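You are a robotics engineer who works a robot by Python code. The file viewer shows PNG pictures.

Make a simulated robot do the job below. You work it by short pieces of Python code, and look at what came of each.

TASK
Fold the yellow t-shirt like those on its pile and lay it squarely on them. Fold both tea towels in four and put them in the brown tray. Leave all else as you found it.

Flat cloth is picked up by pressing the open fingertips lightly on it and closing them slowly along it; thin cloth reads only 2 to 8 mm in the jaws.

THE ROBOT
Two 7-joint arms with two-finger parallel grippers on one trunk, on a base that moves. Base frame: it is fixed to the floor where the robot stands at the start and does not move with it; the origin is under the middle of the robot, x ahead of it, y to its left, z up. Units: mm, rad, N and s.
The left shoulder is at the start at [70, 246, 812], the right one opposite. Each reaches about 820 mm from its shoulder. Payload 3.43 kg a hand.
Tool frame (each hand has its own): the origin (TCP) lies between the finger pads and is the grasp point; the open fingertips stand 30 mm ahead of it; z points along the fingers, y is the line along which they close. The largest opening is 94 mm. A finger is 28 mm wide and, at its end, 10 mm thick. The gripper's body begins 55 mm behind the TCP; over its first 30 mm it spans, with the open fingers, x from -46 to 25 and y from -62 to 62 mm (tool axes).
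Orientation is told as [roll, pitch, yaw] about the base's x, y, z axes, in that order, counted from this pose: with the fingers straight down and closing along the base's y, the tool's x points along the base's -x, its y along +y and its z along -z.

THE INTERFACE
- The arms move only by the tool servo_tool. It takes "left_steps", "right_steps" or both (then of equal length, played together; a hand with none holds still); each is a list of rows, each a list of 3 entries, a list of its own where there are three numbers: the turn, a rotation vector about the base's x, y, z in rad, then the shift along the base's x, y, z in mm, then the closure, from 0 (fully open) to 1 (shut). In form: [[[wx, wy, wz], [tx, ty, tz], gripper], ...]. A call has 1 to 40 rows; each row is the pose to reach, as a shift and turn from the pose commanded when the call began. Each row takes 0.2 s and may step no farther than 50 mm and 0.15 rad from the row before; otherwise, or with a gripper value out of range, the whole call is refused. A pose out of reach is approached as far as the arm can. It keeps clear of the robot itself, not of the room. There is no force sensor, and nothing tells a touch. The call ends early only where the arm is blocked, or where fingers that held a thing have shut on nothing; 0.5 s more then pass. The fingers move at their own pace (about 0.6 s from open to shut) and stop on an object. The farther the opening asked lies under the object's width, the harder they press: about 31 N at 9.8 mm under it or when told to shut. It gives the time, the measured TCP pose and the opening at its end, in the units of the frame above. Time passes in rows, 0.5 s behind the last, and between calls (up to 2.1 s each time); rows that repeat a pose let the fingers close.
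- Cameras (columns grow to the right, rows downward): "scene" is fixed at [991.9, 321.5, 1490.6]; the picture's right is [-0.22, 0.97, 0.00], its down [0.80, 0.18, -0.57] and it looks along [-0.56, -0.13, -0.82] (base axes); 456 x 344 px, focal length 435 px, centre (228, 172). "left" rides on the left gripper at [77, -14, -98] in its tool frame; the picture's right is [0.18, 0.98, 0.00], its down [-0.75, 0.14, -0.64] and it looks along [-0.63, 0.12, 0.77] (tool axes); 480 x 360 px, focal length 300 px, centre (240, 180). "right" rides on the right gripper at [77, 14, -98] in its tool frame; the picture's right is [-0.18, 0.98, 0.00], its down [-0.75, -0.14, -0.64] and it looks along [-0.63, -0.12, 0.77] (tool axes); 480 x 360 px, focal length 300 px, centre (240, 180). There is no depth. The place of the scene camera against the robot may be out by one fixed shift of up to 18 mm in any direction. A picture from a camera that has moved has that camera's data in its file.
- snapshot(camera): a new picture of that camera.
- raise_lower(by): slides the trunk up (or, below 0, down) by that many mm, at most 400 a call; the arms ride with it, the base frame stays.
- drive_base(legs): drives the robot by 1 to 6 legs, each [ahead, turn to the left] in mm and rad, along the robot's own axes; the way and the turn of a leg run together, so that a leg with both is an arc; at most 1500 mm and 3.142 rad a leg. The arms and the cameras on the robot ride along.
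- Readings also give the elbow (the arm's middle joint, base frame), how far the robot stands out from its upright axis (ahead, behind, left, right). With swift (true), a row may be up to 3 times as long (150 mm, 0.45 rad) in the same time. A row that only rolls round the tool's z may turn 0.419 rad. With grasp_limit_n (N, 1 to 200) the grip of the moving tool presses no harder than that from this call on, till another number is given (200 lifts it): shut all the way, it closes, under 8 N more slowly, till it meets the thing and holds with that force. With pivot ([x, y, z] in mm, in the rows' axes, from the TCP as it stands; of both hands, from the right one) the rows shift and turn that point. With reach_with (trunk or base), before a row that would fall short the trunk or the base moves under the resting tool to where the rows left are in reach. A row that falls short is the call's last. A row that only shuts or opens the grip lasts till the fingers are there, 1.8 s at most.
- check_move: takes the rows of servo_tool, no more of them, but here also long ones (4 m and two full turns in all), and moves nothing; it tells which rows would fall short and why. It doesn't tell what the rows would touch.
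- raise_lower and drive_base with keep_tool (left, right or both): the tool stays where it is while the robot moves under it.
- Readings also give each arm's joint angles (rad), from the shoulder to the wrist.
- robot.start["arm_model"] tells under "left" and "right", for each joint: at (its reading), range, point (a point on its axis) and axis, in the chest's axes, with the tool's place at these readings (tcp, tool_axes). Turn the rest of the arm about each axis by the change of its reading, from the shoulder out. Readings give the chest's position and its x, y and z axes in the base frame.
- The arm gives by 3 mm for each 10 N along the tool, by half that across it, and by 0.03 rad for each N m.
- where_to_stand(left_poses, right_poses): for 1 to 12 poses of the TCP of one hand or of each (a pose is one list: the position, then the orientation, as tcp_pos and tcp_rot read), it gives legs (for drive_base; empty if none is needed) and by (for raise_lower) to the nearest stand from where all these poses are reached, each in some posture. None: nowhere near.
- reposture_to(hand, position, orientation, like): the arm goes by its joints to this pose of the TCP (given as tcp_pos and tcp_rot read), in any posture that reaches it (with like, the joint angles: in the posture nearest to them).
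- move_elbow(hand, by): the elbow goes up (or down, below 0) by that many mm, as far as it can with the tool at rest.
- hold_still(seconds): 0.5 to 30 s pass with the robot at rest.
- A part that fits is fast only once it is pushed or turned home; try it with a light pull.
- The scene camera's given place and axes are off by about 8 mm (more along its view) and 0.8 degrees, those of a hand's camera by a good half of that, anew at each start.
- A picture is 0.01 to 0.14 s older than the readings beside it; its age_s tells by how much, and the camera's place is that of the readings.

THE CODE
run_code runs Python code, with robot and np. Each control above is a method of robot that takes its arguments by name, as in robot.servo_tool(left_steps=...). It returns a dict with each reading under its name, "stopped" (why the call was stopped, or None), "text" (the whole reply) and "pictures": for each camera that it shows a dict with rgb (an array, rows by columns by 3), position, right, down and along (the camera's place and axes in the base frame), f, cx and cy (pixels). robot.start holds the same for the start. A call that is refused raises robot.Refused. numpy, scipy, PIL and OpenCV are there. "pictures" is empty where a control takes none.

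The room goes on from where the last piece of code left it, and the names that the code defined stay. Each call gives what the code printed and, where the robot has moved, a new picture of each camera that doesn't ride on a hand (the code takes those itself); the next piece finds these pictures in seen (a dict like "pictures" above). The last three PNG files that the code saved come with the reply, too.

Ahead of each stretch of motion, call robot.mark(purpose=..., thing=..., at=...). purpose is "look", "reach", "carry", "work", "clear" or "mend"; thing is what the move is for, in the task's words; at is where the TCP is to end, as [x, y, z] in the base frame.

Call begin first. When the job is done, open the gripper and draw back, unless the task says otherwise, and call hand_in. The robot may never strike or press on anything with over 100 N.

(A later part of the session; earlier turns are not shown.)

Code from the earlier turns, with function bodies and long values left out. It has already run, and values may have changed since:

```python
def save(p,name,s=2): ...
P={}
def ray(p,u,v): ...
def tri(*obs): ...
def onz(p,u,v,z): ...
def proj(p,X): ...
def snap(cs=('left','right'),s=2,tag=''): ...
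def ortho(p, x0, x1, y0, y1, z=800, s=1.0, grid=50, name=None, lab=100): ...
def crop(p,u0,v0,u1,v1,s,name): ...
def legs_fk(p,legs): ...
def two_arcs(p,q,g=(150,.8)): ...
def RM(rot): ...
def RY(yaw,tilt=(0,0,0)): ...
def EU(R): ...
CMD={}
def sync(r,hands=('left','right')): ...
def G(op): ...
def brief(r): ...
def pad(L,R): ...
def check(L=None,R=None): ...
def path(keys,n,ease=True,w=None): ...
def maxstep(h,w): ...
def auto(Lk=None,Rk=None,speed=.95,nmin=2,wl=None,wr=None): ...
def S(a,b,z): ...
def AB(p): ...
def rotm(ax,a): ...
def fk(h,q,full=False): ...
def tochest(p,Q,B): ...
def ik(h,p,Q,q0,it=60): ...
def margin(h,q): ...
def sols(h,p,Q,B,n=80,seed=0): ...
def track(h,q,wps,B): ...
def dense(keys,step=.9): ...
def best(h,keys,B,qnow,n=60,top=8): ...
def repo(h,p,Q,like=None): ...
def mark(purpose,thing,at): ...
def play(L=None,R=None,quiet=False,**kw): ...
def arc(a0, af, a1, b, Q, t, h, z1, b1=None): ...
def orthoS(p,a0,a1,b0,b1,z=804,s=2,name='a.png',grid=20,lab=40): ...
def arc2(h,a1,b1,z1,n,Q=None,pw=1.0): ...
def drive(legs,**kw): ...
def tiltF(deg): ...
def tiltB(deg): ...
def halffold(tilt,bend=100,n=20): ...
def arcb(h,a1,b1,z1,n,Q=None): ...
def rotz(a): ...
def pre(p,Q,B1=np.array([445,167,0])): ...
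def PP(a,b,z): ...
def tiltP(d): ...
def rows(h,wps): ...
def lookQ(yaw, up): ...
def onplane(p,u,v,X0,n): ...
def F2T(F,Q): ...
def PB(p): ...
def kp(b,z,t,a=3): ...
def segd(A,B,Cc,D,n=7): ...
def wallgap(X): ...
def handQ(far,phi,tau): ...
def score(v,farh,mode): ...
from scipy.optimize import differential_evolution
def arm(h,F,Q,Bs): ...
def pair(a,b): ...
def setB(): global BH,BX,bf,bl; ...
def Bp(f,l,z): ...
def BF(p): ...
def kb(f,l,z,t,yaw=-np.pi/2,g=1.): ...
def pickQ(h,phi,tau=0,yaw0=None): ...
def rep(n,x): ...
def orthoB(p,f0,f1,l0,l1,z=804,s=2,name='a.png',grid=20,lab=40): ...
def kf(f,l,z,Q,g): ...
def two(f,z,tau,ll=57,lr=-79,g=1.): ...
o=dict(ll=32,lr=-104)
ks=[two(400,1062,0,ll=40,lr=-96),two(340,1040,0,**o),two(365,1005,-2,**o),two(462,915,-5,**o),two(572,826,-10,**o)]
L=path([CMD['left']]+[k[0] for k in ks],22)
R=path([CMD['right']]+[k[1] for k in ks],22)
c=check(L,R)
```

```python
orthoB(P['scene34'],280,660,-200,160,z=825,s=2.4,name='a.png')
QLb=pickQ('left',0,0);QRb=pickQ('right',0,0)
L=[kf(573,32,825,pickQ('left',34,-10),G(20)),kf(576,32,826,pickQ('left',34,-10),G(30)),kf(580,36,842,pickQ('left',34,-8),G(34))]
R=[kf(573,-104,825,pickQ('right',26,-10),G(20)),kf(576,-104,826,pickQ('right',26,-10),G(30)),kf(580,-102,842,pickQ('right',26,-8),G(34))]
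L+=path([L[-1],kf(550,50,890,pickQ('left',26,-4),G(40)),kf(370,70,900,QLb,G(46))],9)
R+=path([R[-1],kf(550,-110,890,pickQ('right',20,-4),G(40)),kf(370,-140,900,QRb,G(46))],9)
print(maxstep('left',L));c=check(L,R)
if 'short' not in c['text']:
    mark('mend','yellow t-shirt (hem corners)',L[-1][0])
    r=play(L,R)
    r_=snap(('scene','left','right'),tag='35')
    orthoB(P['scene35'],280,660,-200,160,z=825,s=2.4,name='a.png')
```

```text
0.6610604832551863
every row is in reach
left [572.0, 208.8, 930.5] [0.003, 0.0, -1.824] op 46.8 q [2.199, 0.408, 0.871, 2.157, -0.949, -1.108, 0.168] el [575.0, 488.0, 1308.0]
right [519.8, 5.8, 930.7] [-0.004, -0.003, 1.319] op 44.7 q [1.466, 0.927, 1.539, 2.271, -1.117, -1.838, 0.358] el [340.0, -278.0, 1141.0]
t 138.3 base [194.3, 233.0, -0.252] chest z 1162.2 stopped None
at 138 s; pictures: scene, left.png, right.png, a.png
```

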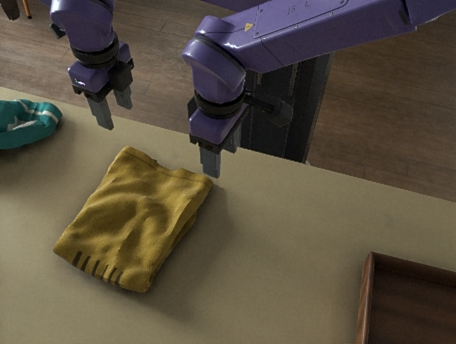

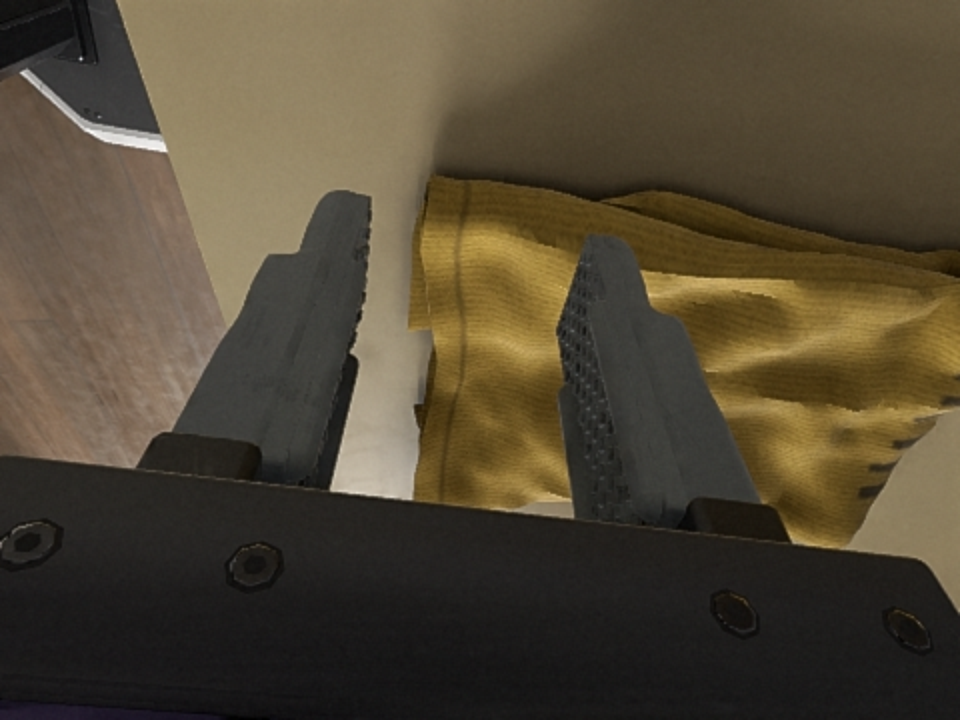

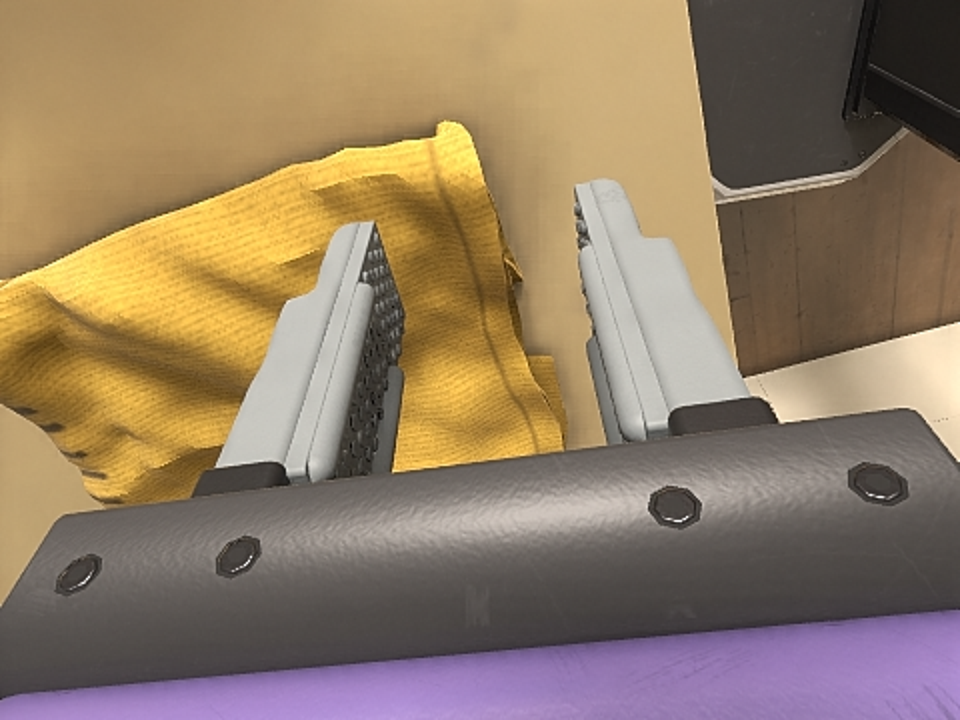

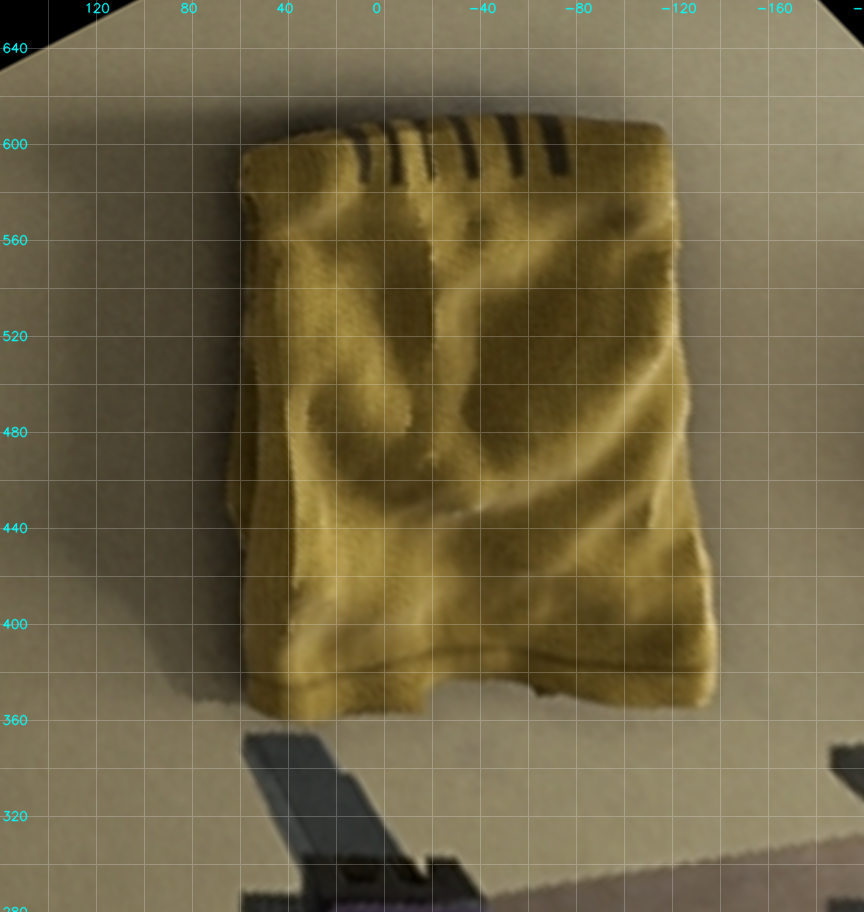

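```python
s35,l35,r35=P['scene35'],P['left35'],P['right35']
x,e=tri((s35,213,180),(l35,432/2,175/2));rep('left corner',x);print(e)
x,e=tri((s35,126,145.5),(r35,465/2,125/2));rep('right corner',x);print(e)
x,e=tri((l35,408/2,329/2),(r35,552/2,357/2));rep('flap corner L',x);print(e)
x,e=tri((l35,415/2,406/2),(r35,522/2,282/2));rep('flap corner R',x);print(e)
for z in (806,816,826):
    rep('L',onz(l35,432/2,175/2,z));rep('L2',onz(l35,415/2,240/2,z));rep('R',onz(r35,465/2,125/2,z));rep('R2',onz(r35,492/2,200/2,z))
crop(s35,40,130,230,300,5,'c.png')
```

```text
left corner [553. 194. 810.] [352.7  50.5]
[3.1, 3.1]
right corner [518.   1. 817.] [ 367.4 -144.8]
[5.4, 5.4]
flap corner L [534. 120. 803.] [352.7 -26.1]
[0.9, 0.9]
flap corner R [530.  72. 805.] [361.4 -73.3]
[0.5, 0.5]
L [553. 195. 806.] [353.1  52.1]
L2 [543. 168. 806.] [349.9  23.1]
R [524.   0. 806.] [ 372.8 -144.3]
R2 [527.  31. 806.] [ 368.2 -113.8]
L [555. 199. 816.] [353.1  56.4]
L2 [545. 173. 816.] [350.   28.7]
R [522.  -3. 816.] [ 372.  -147.6]
R2 [525.  27. 816.] [ 367.5 -118.5]
L [556. 204. 826.] [353.1  60.7]
L2 [546. 179. 826.] [350.2  34.3]
R [520.  -6. 826.] [ 371.1 -150.9]
R2 [523.  22. 826.] [ 366.8 -123.2]
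at 138 s; pictures: c.png
```

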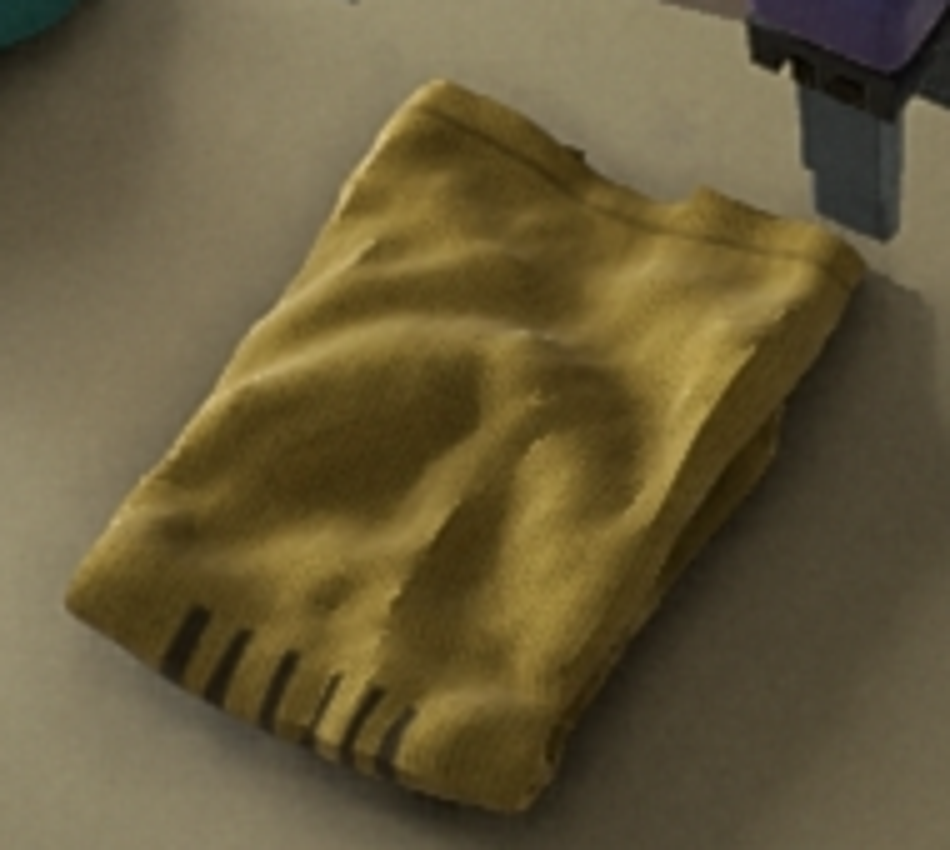

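```python
QLc=pickQ('left',0,2);QRc=pickQ('right',0,2)
mark('mend','yellow t-shirt (open the half fold)',Bp(490,45,1017))
L=path([CMD['left'],kf(361,36,830,QLc,G(36)),kf(361,36,801,QLc,G(36))],8,w=[1,1.1])
R=path([CMD['right'],kf(379,-127,830,QRc,G(36)),kf(379,-127,801,QRc,G(36))],8,w=[1,1.1])
r=play(L,R);r_=snap(tag='36');save(P['left36'],'a.png',1);save(P['right36'],'b.png',1)
ops=[30,24,18,11,0,0]
r=play([kf(361+13*(36-o)/36,36,801,QLc,G(o)) for o in ops],[kf(379+13*(36-o)/36,-127,801,QRc,G(o)) for o in ops])
if r['left_opening']>1.5 and r['right_opening']>1.5:
    L=path([CMD['left'],kf(385,40,850,QLb,1),kf(430,46,930,QLb,1),kf(490,52,985,QLb,1)],9)
    R=path([CMD['right'],kf(400,-126,850,QRb,1),kf(440,-122,930,QRb,1),kf(497,-116,985,QRb,1)],9)
    r=play(L,R)
r_=snap(('scene','left','right'),tag='37')
```

```text
left [553.2, 177.8, 833.1] [0.04, 0.0, -1.824] op 35.7 q [1.991, 0.159, 0.782, 2.039, -1.262, -0.899, 0.358] el [596.0, 411.0, 1261.0]
right [530.6, 16.6, 833.8] [-0.042, -0.002, 1.319] op 35.7 q [1.25, 0.838, 1.459, 2.149, -1.485, -1.665, 0.295] el [351.0, -262.0, 1091.0]
t 140.6 base [194.3, 233.0, -0.252] chest z 1161.8 stopped None
left [564.8, 174.9, 833.5] [0.038, -0.002, -1.822] op 3.8 q [1.983, 0.168, 0.782, 2.002, -1.232, -0.906, 0.307] el [597.0, 414.0, 1258.0]
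right [541.7, 14.1, 834.4] [-0.037, 0.0, 1.319] op 4.4 q [1.262, 0.819, 1.463, 2.105, -1.461, -1.662, 0.264] el [356.0, -259.0, 1092.0]
t 142.4 base [194.3, 233.0, -0.252] chest z 1161.8 stopped None
left [683.6, 160.9, 1015.3] [0.005, 0.0, -1.822] op 3.6 q [2.168, 0.333, 0.99, 1.672, -0.606, -1.429, -0.093] el [578.0, 463.0, 1309.0]
right [649.2, -3.0, 1015.5] [0.003, 0.0, 1.321] op 3.8 q [1.632, 0.653, 1.613, 1.74, -0.838, -2.012, 0.185] el [404.0, -231.0, 1181.0]
t 144.9 base [194.3, 233.0, -0.252] chest z 1164.1 stopped None
at 146 s; pictures: scene, scene.png, left.png, right.png
```

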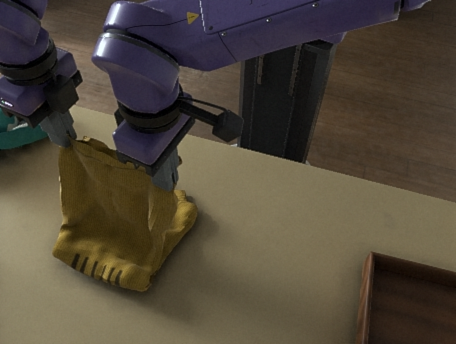

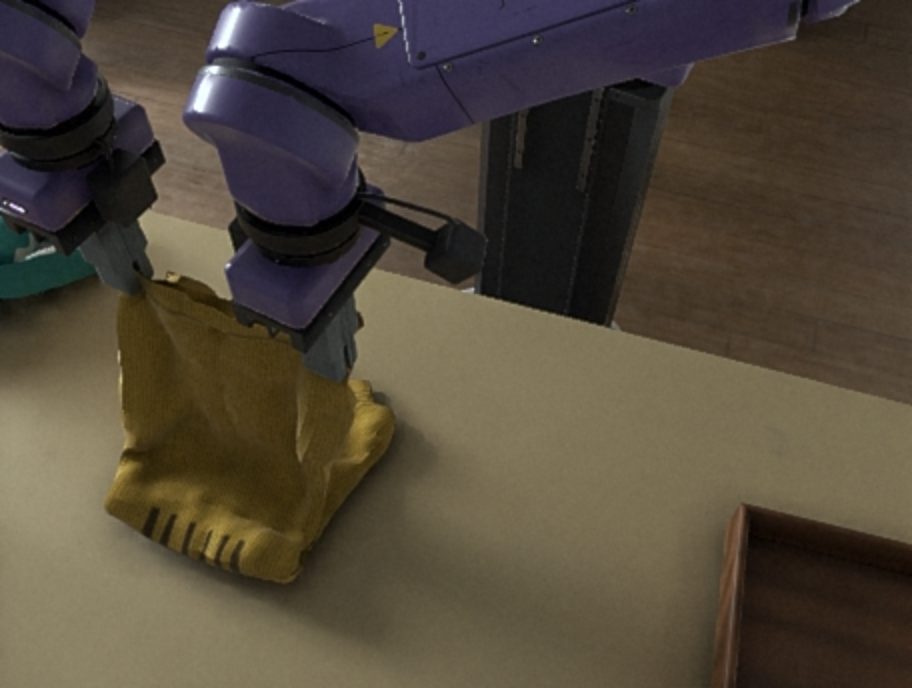

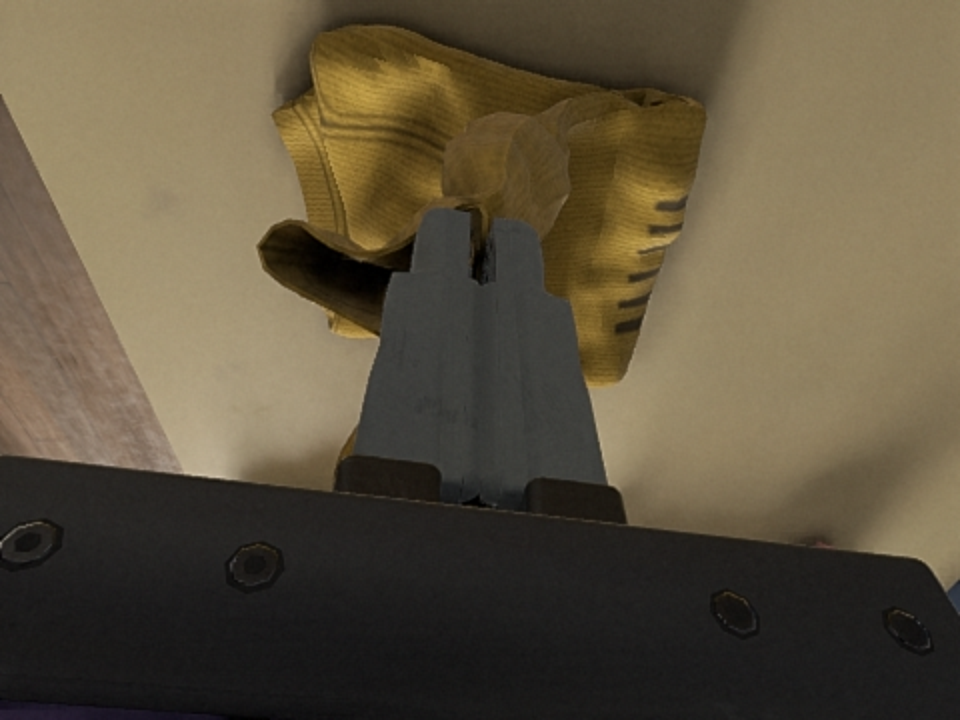

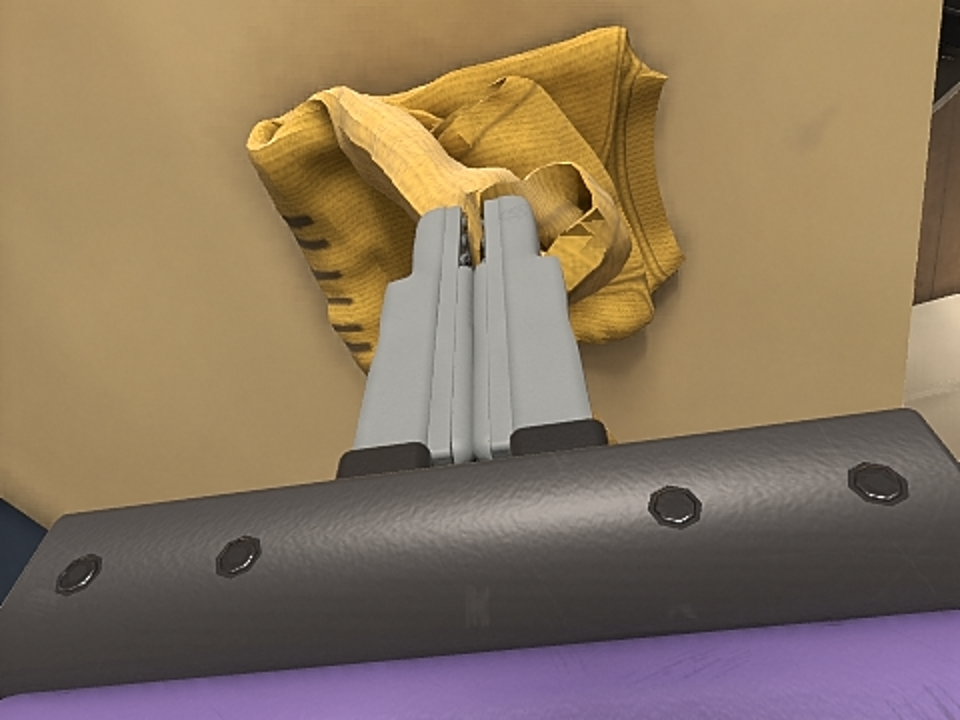

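```python
s37,l37,r37=P['scene37'],P['left37'],P['right37']
for n,a,b in [('neckL',(272,113),(684,262)),('neckR',(326,315),(668,77)),('shR',(333,335),(622,27)),('shL',(312,45),(650,320)),('stripe',(672,204),(352,347))]:
    x,e=tri((l37,a[0]/2,a[1]/2),(r37,b[0]/2,b[1]/2));rep(n,x);print(e)
x,e=tri((l37,350/2,25/2),(s37,396/2,425/2));rep('left bulge',x);print(e)
orthoB(l37,340,660,-160,120,z=812,s=2.6,name='a.png');orthoB(r37,340,660,-160,120,z=812,s=2.6,name='b.png');
```

```text
neckL [581. 147. 800.] [391.8  12.6]
[2.2, 2.2]
neckR [576.  33. 814.] [415.3 -99.9]
[6.4, 6.4]
shR [581.   8. 803.] [ 426.  -122.2]
[1.3, 1.3]
shL [610. 178. 804.] [412.7  49. ]
[2.6, 2.6]
stripe [780.  99. 831.] [596.1  15. ]
[1.5, 1.5]
left bulge [630. 186. 820.] [429.8  62. ]
[1.9, 1.9]
at 146 s; pictures: a.png, b.png
```

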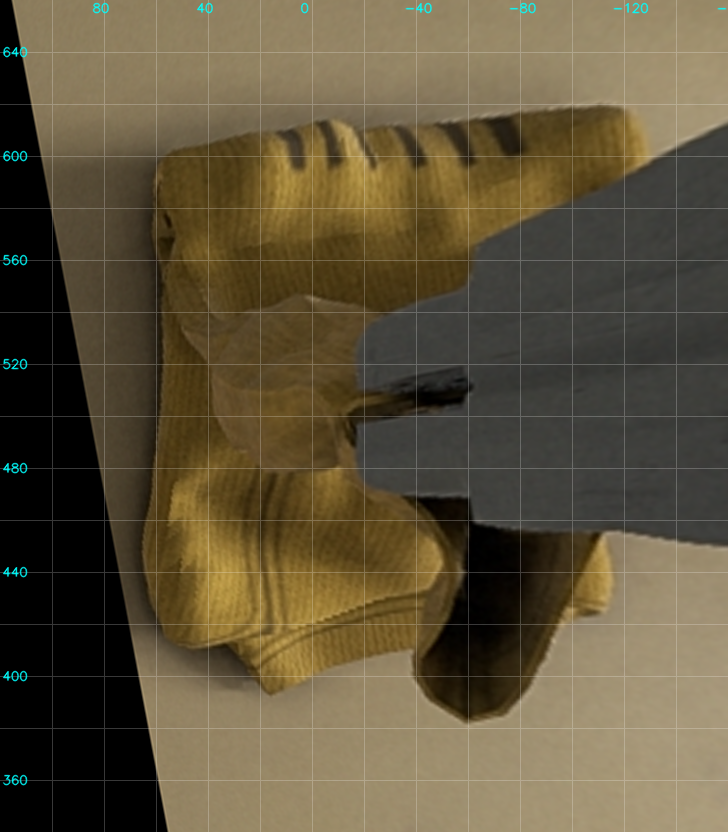

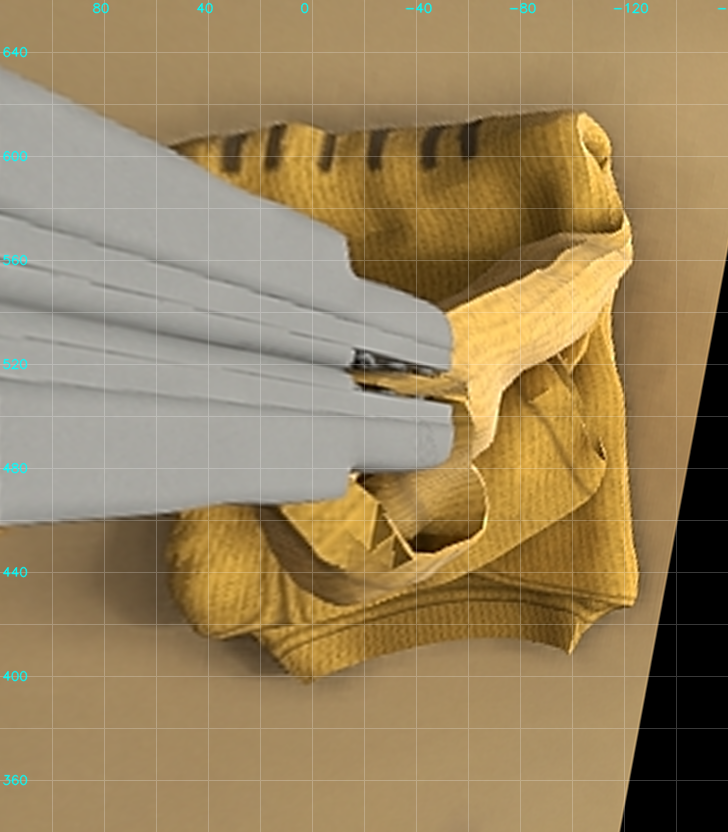

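```python
y5=BH+np.radians(5)
def tw(fl,ll,fr,lr,z,tau,g=1.,yaw=None):
    return kf(fl,ll,z,pickQ('left',0,tau,yaw),g),kf(fr,lr,z,pickQ('right',0,tau,yaw),g)
ks=[tw(580,62,592,-104,1025,12,yaw=y5),tw(668,70,682,-96,1030,22,yaw=y5)]
ks2=[tw(600,62,614,-103,1005,18,yaw=y5),tw(510,52,524,-112,935,15,yaw=y5),tw(450,46,464,-117,862,15,yaw=y5),tw(424,43,439,-119,824,15,yaw=y5)]
L=path([CMD['left']]+[k[0] for k in ks],9);R=path([CMD['right']]+[k[1] for k in ks],9)
L2=path([L[-1]]+[k[0] for k in ks2],15);R2=path([R[-1]]+[k[1] for k in ks2],15)
c=check(L+L2,R+R2)
if 'short' not in c['text']:
    mark('mend','yellow t-shirt (fold the hem flush with the shoulders)',L2[-1][0])
    r=play(L,R)
    r_=snap(('scene','left','right'),tag='38')
for farh in('right',):
  for t1 in (0,-15,-25):
    bd=[(250,500),(200,640),(-.5,1.0),(1080,1255),(26,26.1),(34,34.1),(-15,25),(t1,t1+.1)]
    o=differential_evolution(lambda v:-score(v,farh,'collar'),bd,maxiter=40,popsize=8,seed=1,polish=False,tol=0)
    print(farh,t1,round(-o.fun),[round(float(x),2) for x in o.x])
```

```text
every row is in reach
left [849.3, 135.8, 1058.6] [0.384, 0.003, -1.733] op 3.6 q [2.08, 0.178, 0.962, 1.173, -0.848, -1.325, -0.243] el [585.0, 416.0, 1287.0]
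right [821.3, -28.1, 1058.6] [-0.382, 0.002, 1.409] op 3.8 q [1.595, 0.356, 1.763, 1.168, -1.328, -1.777, -0.316] el [457.0, -164.0, 1173.0]
t 148.2 base [194.3, 233.0, -0.252] chest z 1160.2 stopped None
right 0 19 [465.83, 609.3, 0.3, 1210.56, 26.04, 34.03, -3.28, 0.08]
right -15 12 [450.72, 602.65, 0.43, 1154.8, 26.03, 34.1, -13.38, -14.92]
right -25 6 [470.77, 624.8, 0.36, 1101.38, 26.09, 34.06, -7.7, -24.96]
at 149 s; pictures: scene, scene.png, left.png, right.png
```

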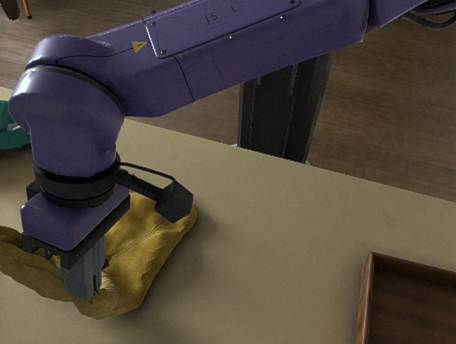

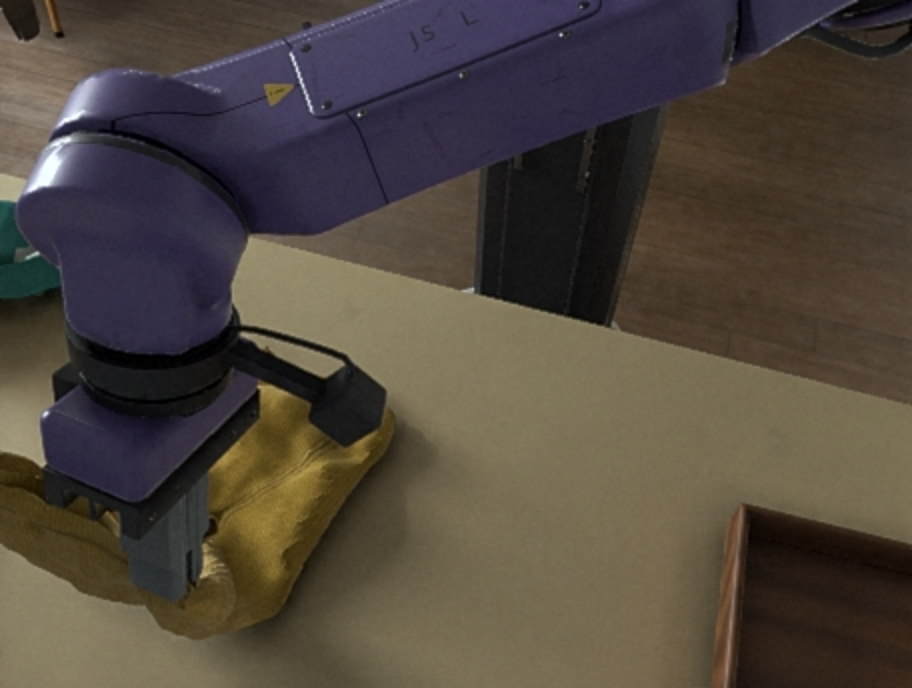

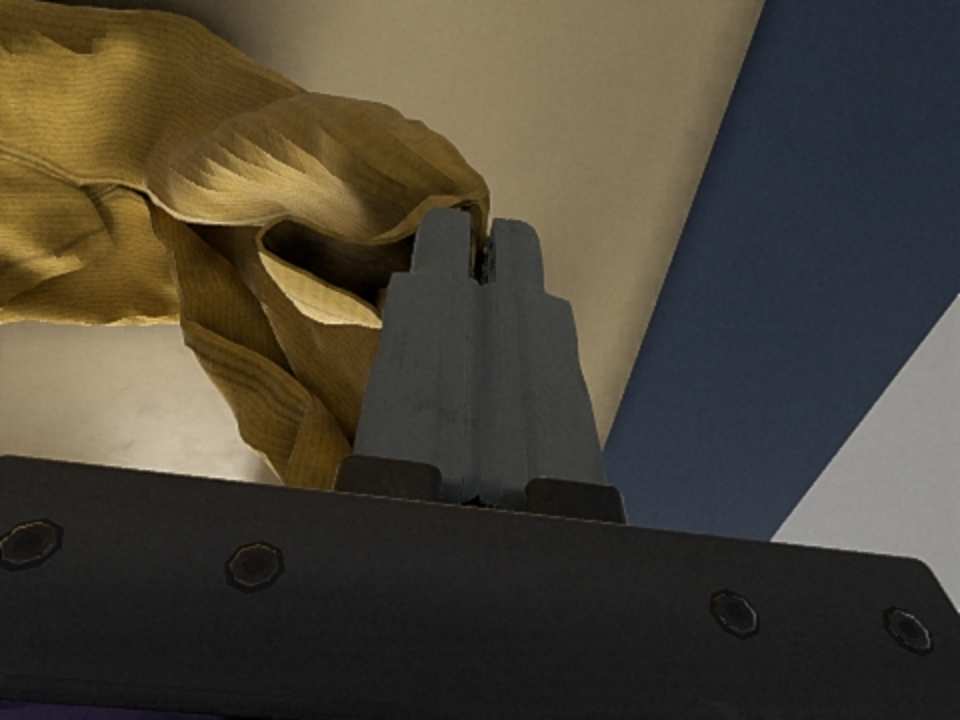

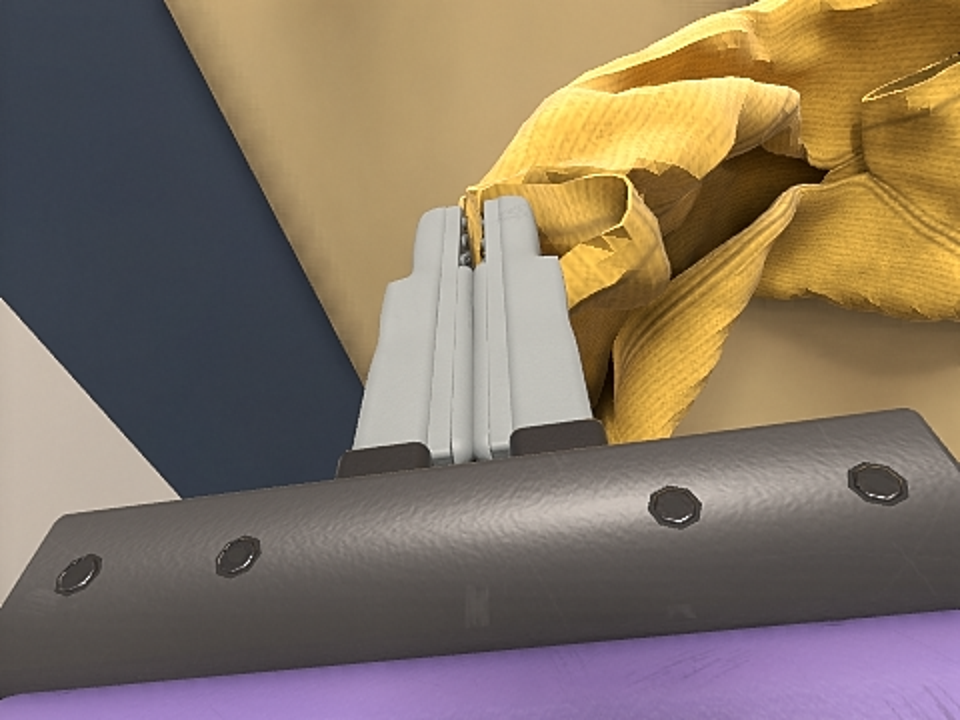

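```python
r=play(L2,R2)
r_=snap(('scene','left','right'),tag='39')
orthoB(P['scene39'],340,700,-180,140,z=820,s=2.5,name='a.png');
```

```text
left [609.4, 170.5, 853.0] [0.265, 0.0, -1.733] op 3.6 q [2.087, 0.119, 0.735, 2.023, -1.45, -0.89, 0.592] el [584.0, 403.0, 1286.0]
right [584.7, 9.9, 853.4] [-0.262, 0.0, 1.405] op 3.8 q [1.253, 0.82, 1.51, 2.122, -1.681, -1.625, 0.202] el [356.0, -260.0, 1091.0]
t 152.2 base [194.3, 233.0, -0.252] chest z 1161.6 stopped None
at 154 s; pictures: scene, left.png, right.png, a.png
```

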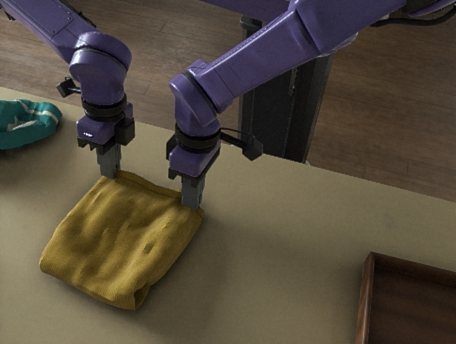

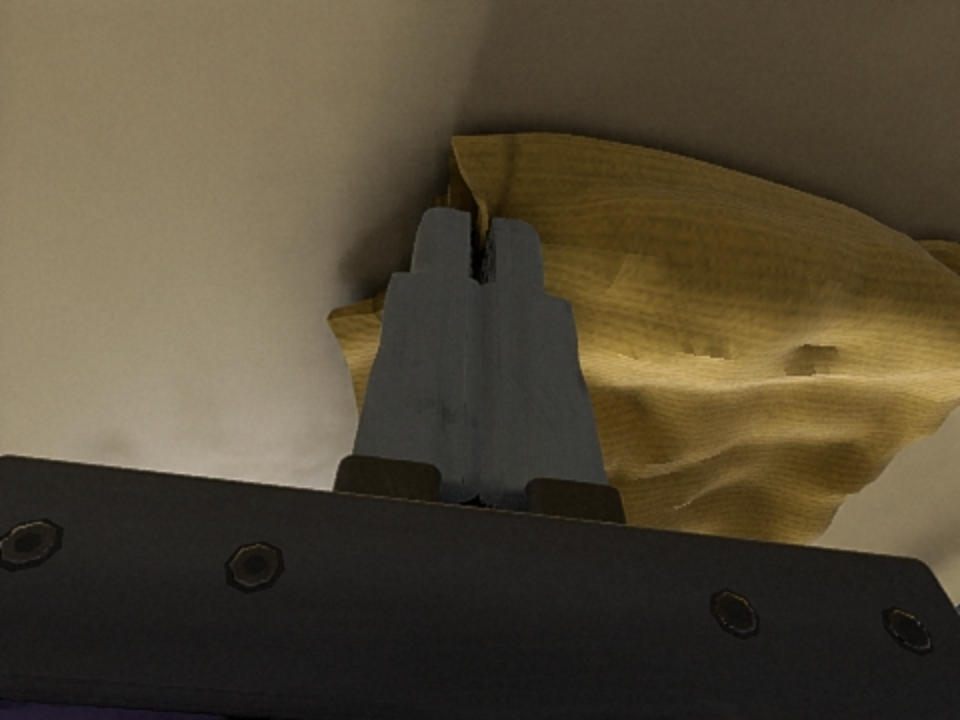

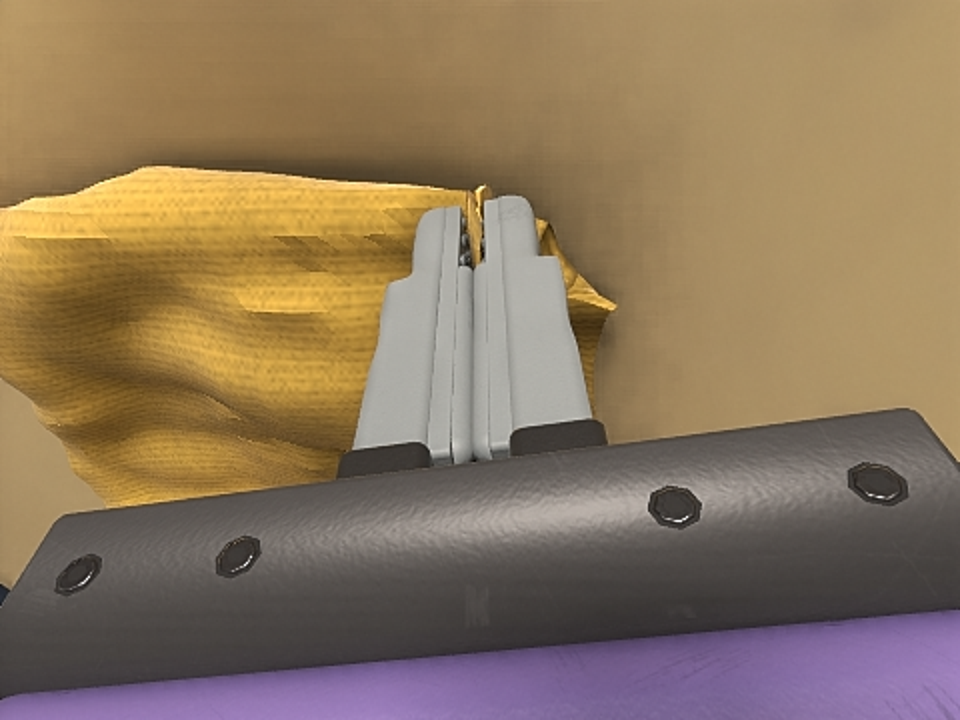

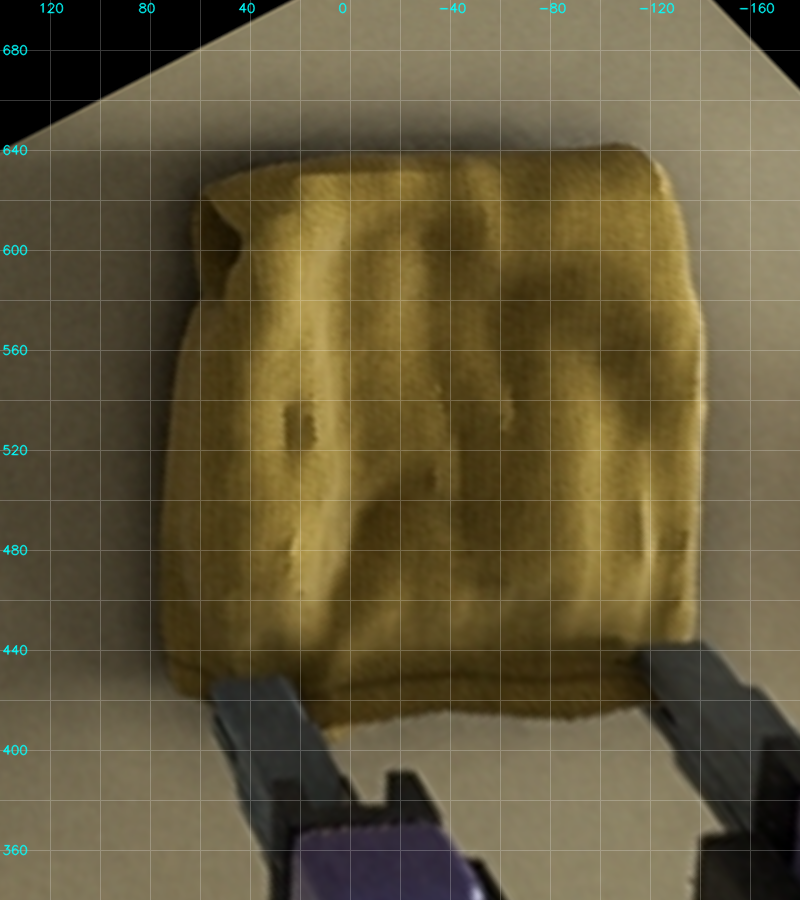

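```python
s39,l39,r39=P['scene39'],P['left39'],P['right39']
u,v=proj(s39,Bp(529,20,820));print(u,v)
x,e=tri((s39,u,v),(l39,817/2,358/2));rep('square',x);print(e)
x,e=tri((s39,*proj(s39,Bp(422,70,820))),(l39,452/2,137/2));rep('hem corner',x);print(e)
x,e=tri((s39,*proj(s39,Bp(570,-141,820))),(r39,150/2,167/2));rep('right side',x);print(e)
crop(s39,25,150,225,320,5,'c.png')
```

```text
148.02547292788745 248.38996615548933
square [724. 128. 838.] [535.5  29.3]
[2.3, 2.3]
hem corner [616. 193. 802.] [413.7  65.6]
[1.3, 1.3]
right side [704. -43. 801.] [ 558.3 -141.5]
[12.6, 12.6]
at 154 s; pictures: c.png
```

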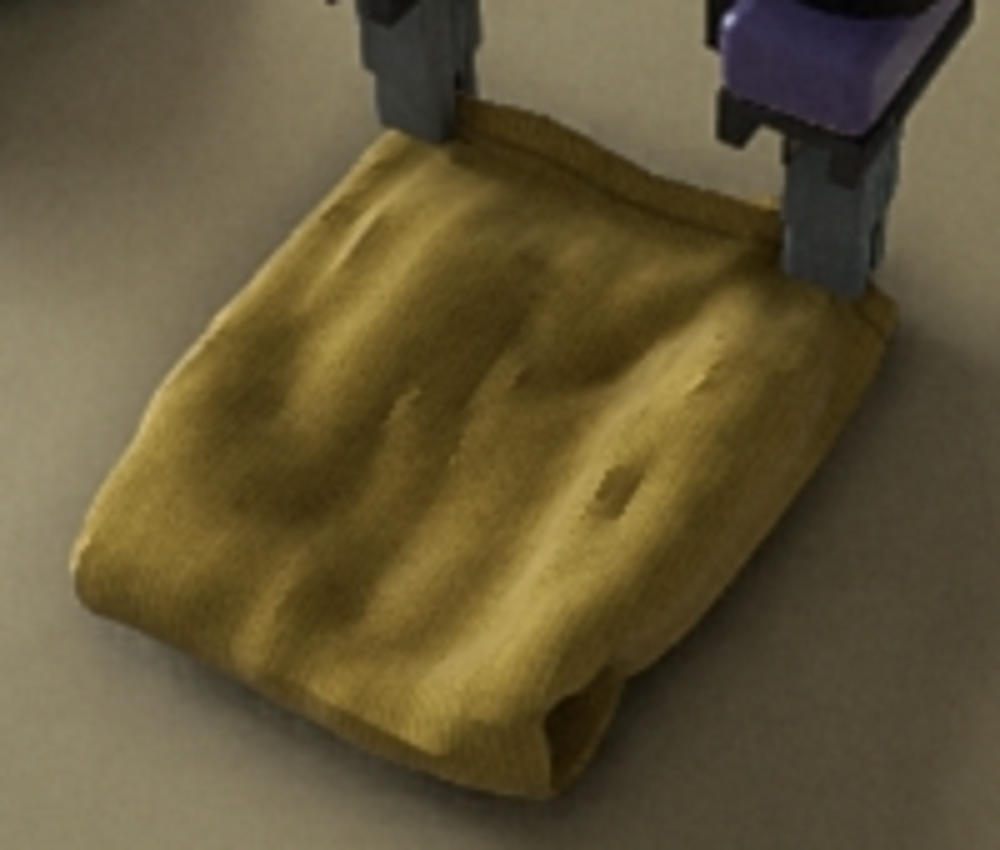

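```python
PHL,PHR=38,35
QLp=pickQ('left',PHL,3,y5);QRp=pickQ('right',PHR,3,y5)
QLn=pickQ('left',0,15,y5);QRn=pickQ('right',0,15,y5)
L=[kf(423,43,823,QLn,G(18)),kf(418,43,825,QLn,G(32)),kf(414,43,836,QLn,G(44))]
R=[kf(438,-119,823,QRn,G(18)),kf(433,-119,825,QRn,G(32)),kf(429,-119,836,QRn,G(48))]
L+=path([L[-1],kf(416,38,862,pickQ('left',20,8,y5),G(48)),kf(423,32,852,QLp,G(48))],7)
R+=path([R[-1],kf(428,-119,862,pickQ('right',18,8,y5),G(56)),kf(433,-118,852,QRp,G(56))],7)
print(maxstep('left',L));c=check(L,R)
if 'short' not in c['text']:
    mark('reach','yellow t-shirt (both shoulders with the hem)',kf(423,32,811,QLp,0)[0])
    r=play(L,R)
    r_=snap(('scene','left','right'),tag='40')
```

```text
0.8072303019734527
every row is in reach
left [615.6, 176.7, 876.0] [0.066, -0.661, -1.777] op 47.5 q [1.848, 0.752, 0.848, 2.084, -1.307, -0.419, -0.309] el [587.0, 575.0, 1205.0]
right [587.9, 27.9, 877.3] [-0.066, 0.607, 1.368] op 55.9 q [1.56, 0.295, 1.222, 1.761, -0.963, -2.293, 0.682] el [464.0, -149.0, 1148.0]
t 159.5 base [194.3, 233.0, -0.252] chest z 1161.1 stopped None
at 159 s; pictures: scene, scene.png, left.png, right.png
```

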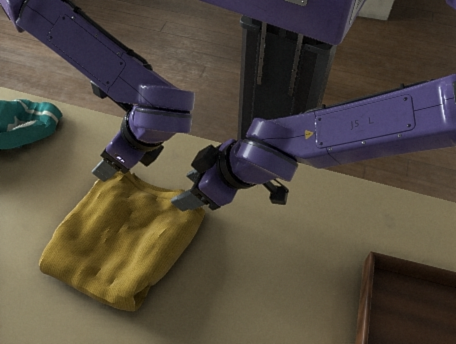

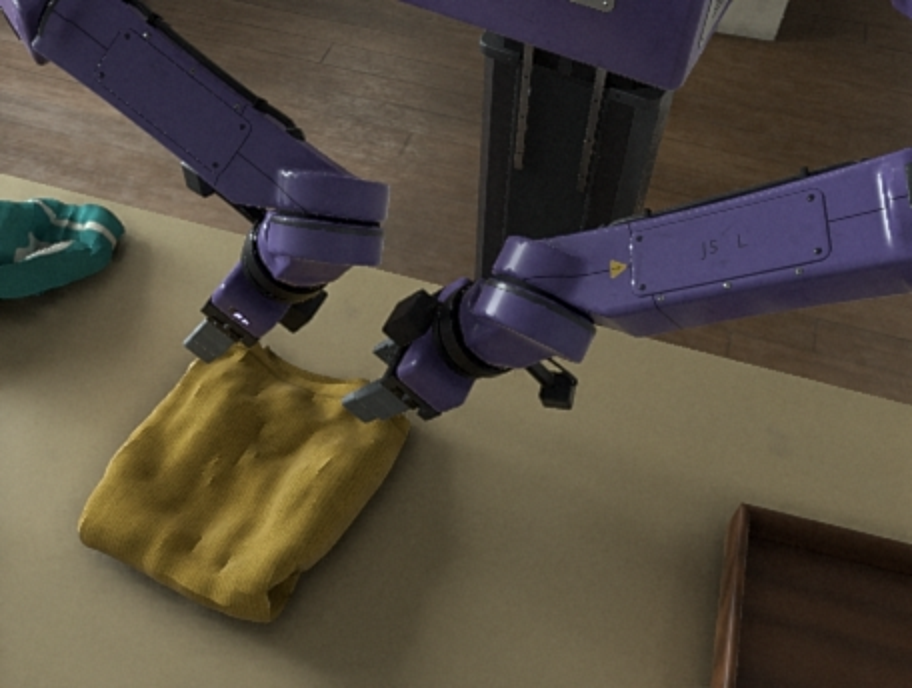

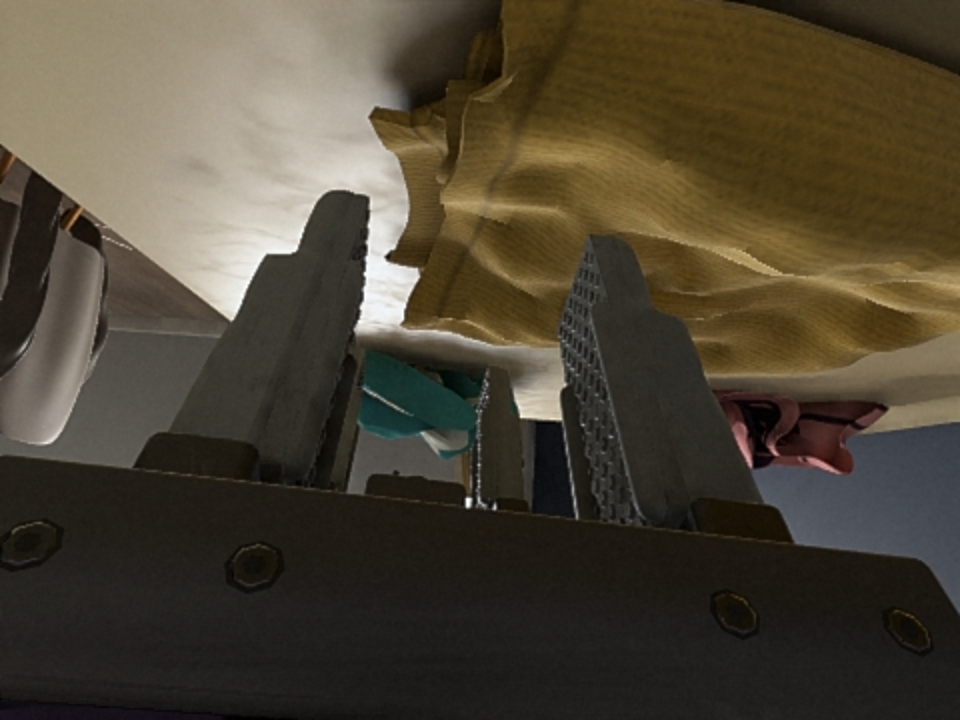

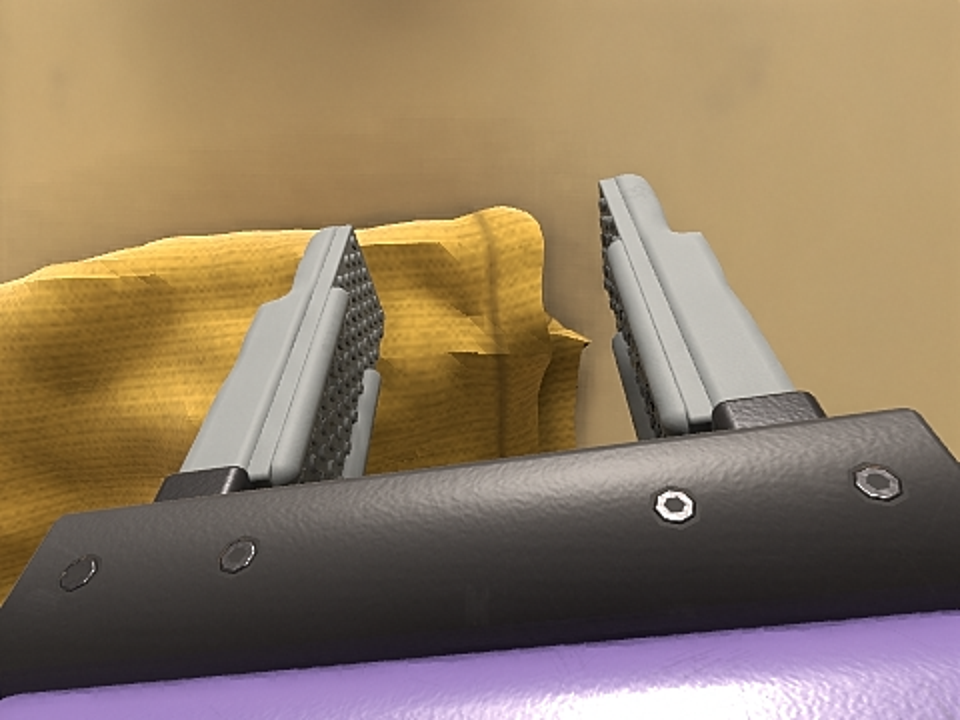

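```python
mark('reach','yellow t-shirt (both shoulders with the hem)',kf(424,33,811,QLp,0)[0])
L=[kf(424,33,z,QLp,G(48)) for z in (842,830,820,814,811)];R=[kf(434,-118,z,QRp,G(56)) for z in (842,830,820,814,811)]
r=play(L,R);print(L[-1][0],R[-1][0])
r_=snap(tag='41')
```

```text
left [616.4, 177.6, 837.7] [0.072, -0.665, -1.78] op 47.5 q [1.766, 0.702, 0.813, 2.016, -1.393, -0.328, -0.325] el [595.0, 561.0, 1187.0]
right [588.8, 29.0, 839.7] [-0.077, 0.609, 1.363] op 55.9 q [1.459, 0.278, 1.213, 1.696, -1.089, -2.251, 0.653] el [464.0, -144.0, 1120.0]
t 160.9 base [194.3, 233.0, -0.252] chest z 1161.6 stopped None
[619.14687637 177.57488176 834.60792437] [590.93063123  27.61224302 835.54088275]
at 161 s; pictures: scene, left.png, right.png
```

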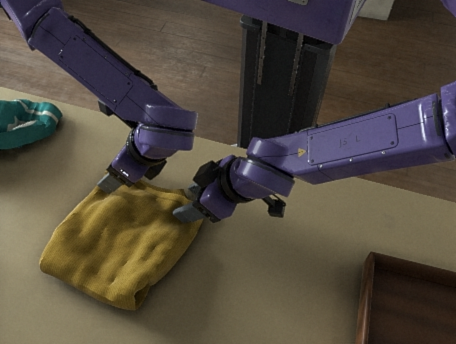

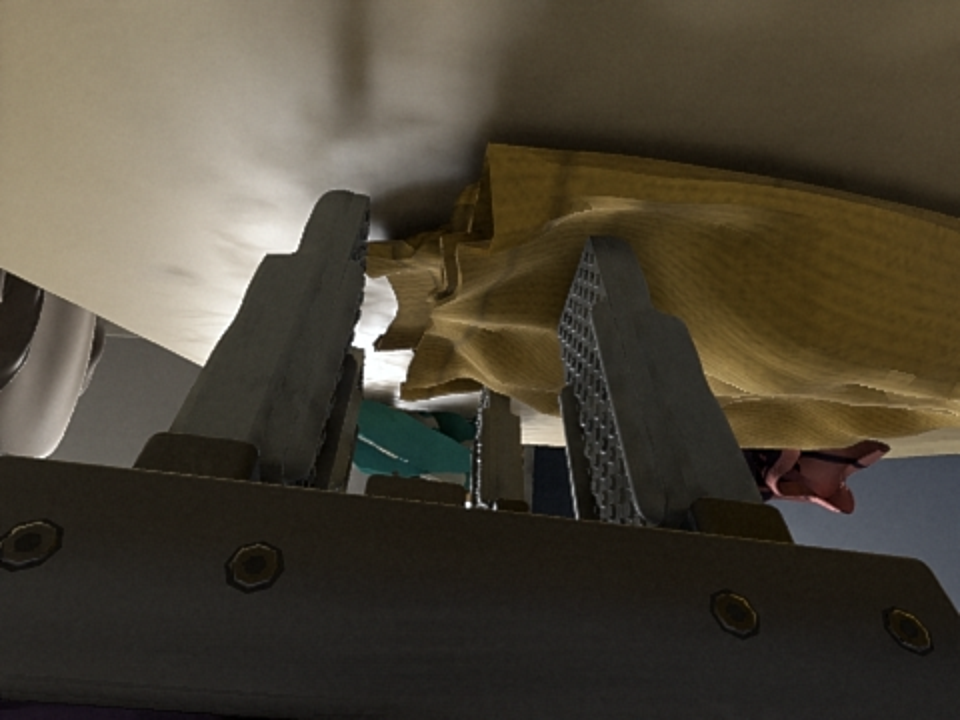

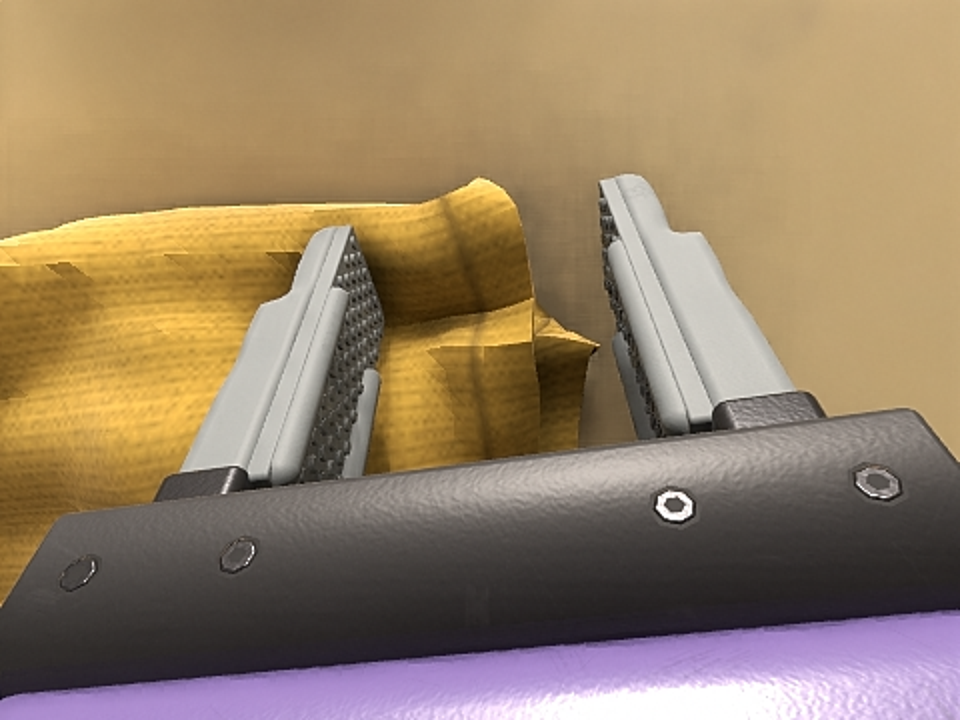

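```python
QLq=pickQ('left',PHL,6,y5);QRq=pickQ('right',PHR,6,y5)
fr=[0,.14,.28,.42,.56,.7,1,1]
mark('carry','yellow t-shirt',Bp(500,40,1090))
L=[kf(424+19*min(1,s/.8),33+1.5*s,810,QLq,G(48*(1-s))) for s in fr]
R=[kf(434+23*min(1,s/.8),-118+2*s,810.5,QRq,G(56*(1-s))) for s in fr]
r=play(L,R)
QL0=pickQ('left',PHL,0,y5);QR0=pickQ('right',PHR,0,y5)
if r['left_opening']>3 and r['right_opening']>3:
    L=path([CMD['left'],kf(452,36,850,QL0,1),kf(472,38,905,QL0,1)],6)
    R=path([CMD['right'],kf(466,-116,850,QR0,1),kf(486,-114,905,QR0,1)],6)
    r=play(L,R)
r_=snap(('scene','left','right'),tag='42')
```

```text
left [631.4, 175.2, 837.6] [0.14, -0.667, -1.826] op 7.8 q [1.777, 0.682, 0.798, 1.984, -1.424, -0.286, -0.344] el [597.0, 556.0, 1190.0]
right [608.6, 26.2, 839.9] [-0.136, 0.609, 1.333] op 5.2 q [1.457, 0.26, 1.216, 1.644, -1.15, -2.227, 0.614] el [466.0, -139.0, 1119.0]
t 162.9 base [194.3, 233.0, -0.252] chest z 1161.6 stopped None
left [665.4, 170.5, 929.2] [0.0, -0.663, -1.735] op 5.9 q [1.852, 0.778, 1.014, 1.936, -0.888, -0.686, -0.513] el [584.0, 580.0, 1208.0]
right [641.5, 18.8, 930.9] [-0.003, 0.607, 1.409] op 4.8 q [1.646, 0.253, 1.281, 1.567, -0.817, -2.384, 0.527] el [469.0, -138.0, 1174.0]
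t 164.8 base [194.3, 233.0, -0.252] chest z 1160.8 stopped None
at 165 s; pictures: scene, scene.png, left.png, right.png
```

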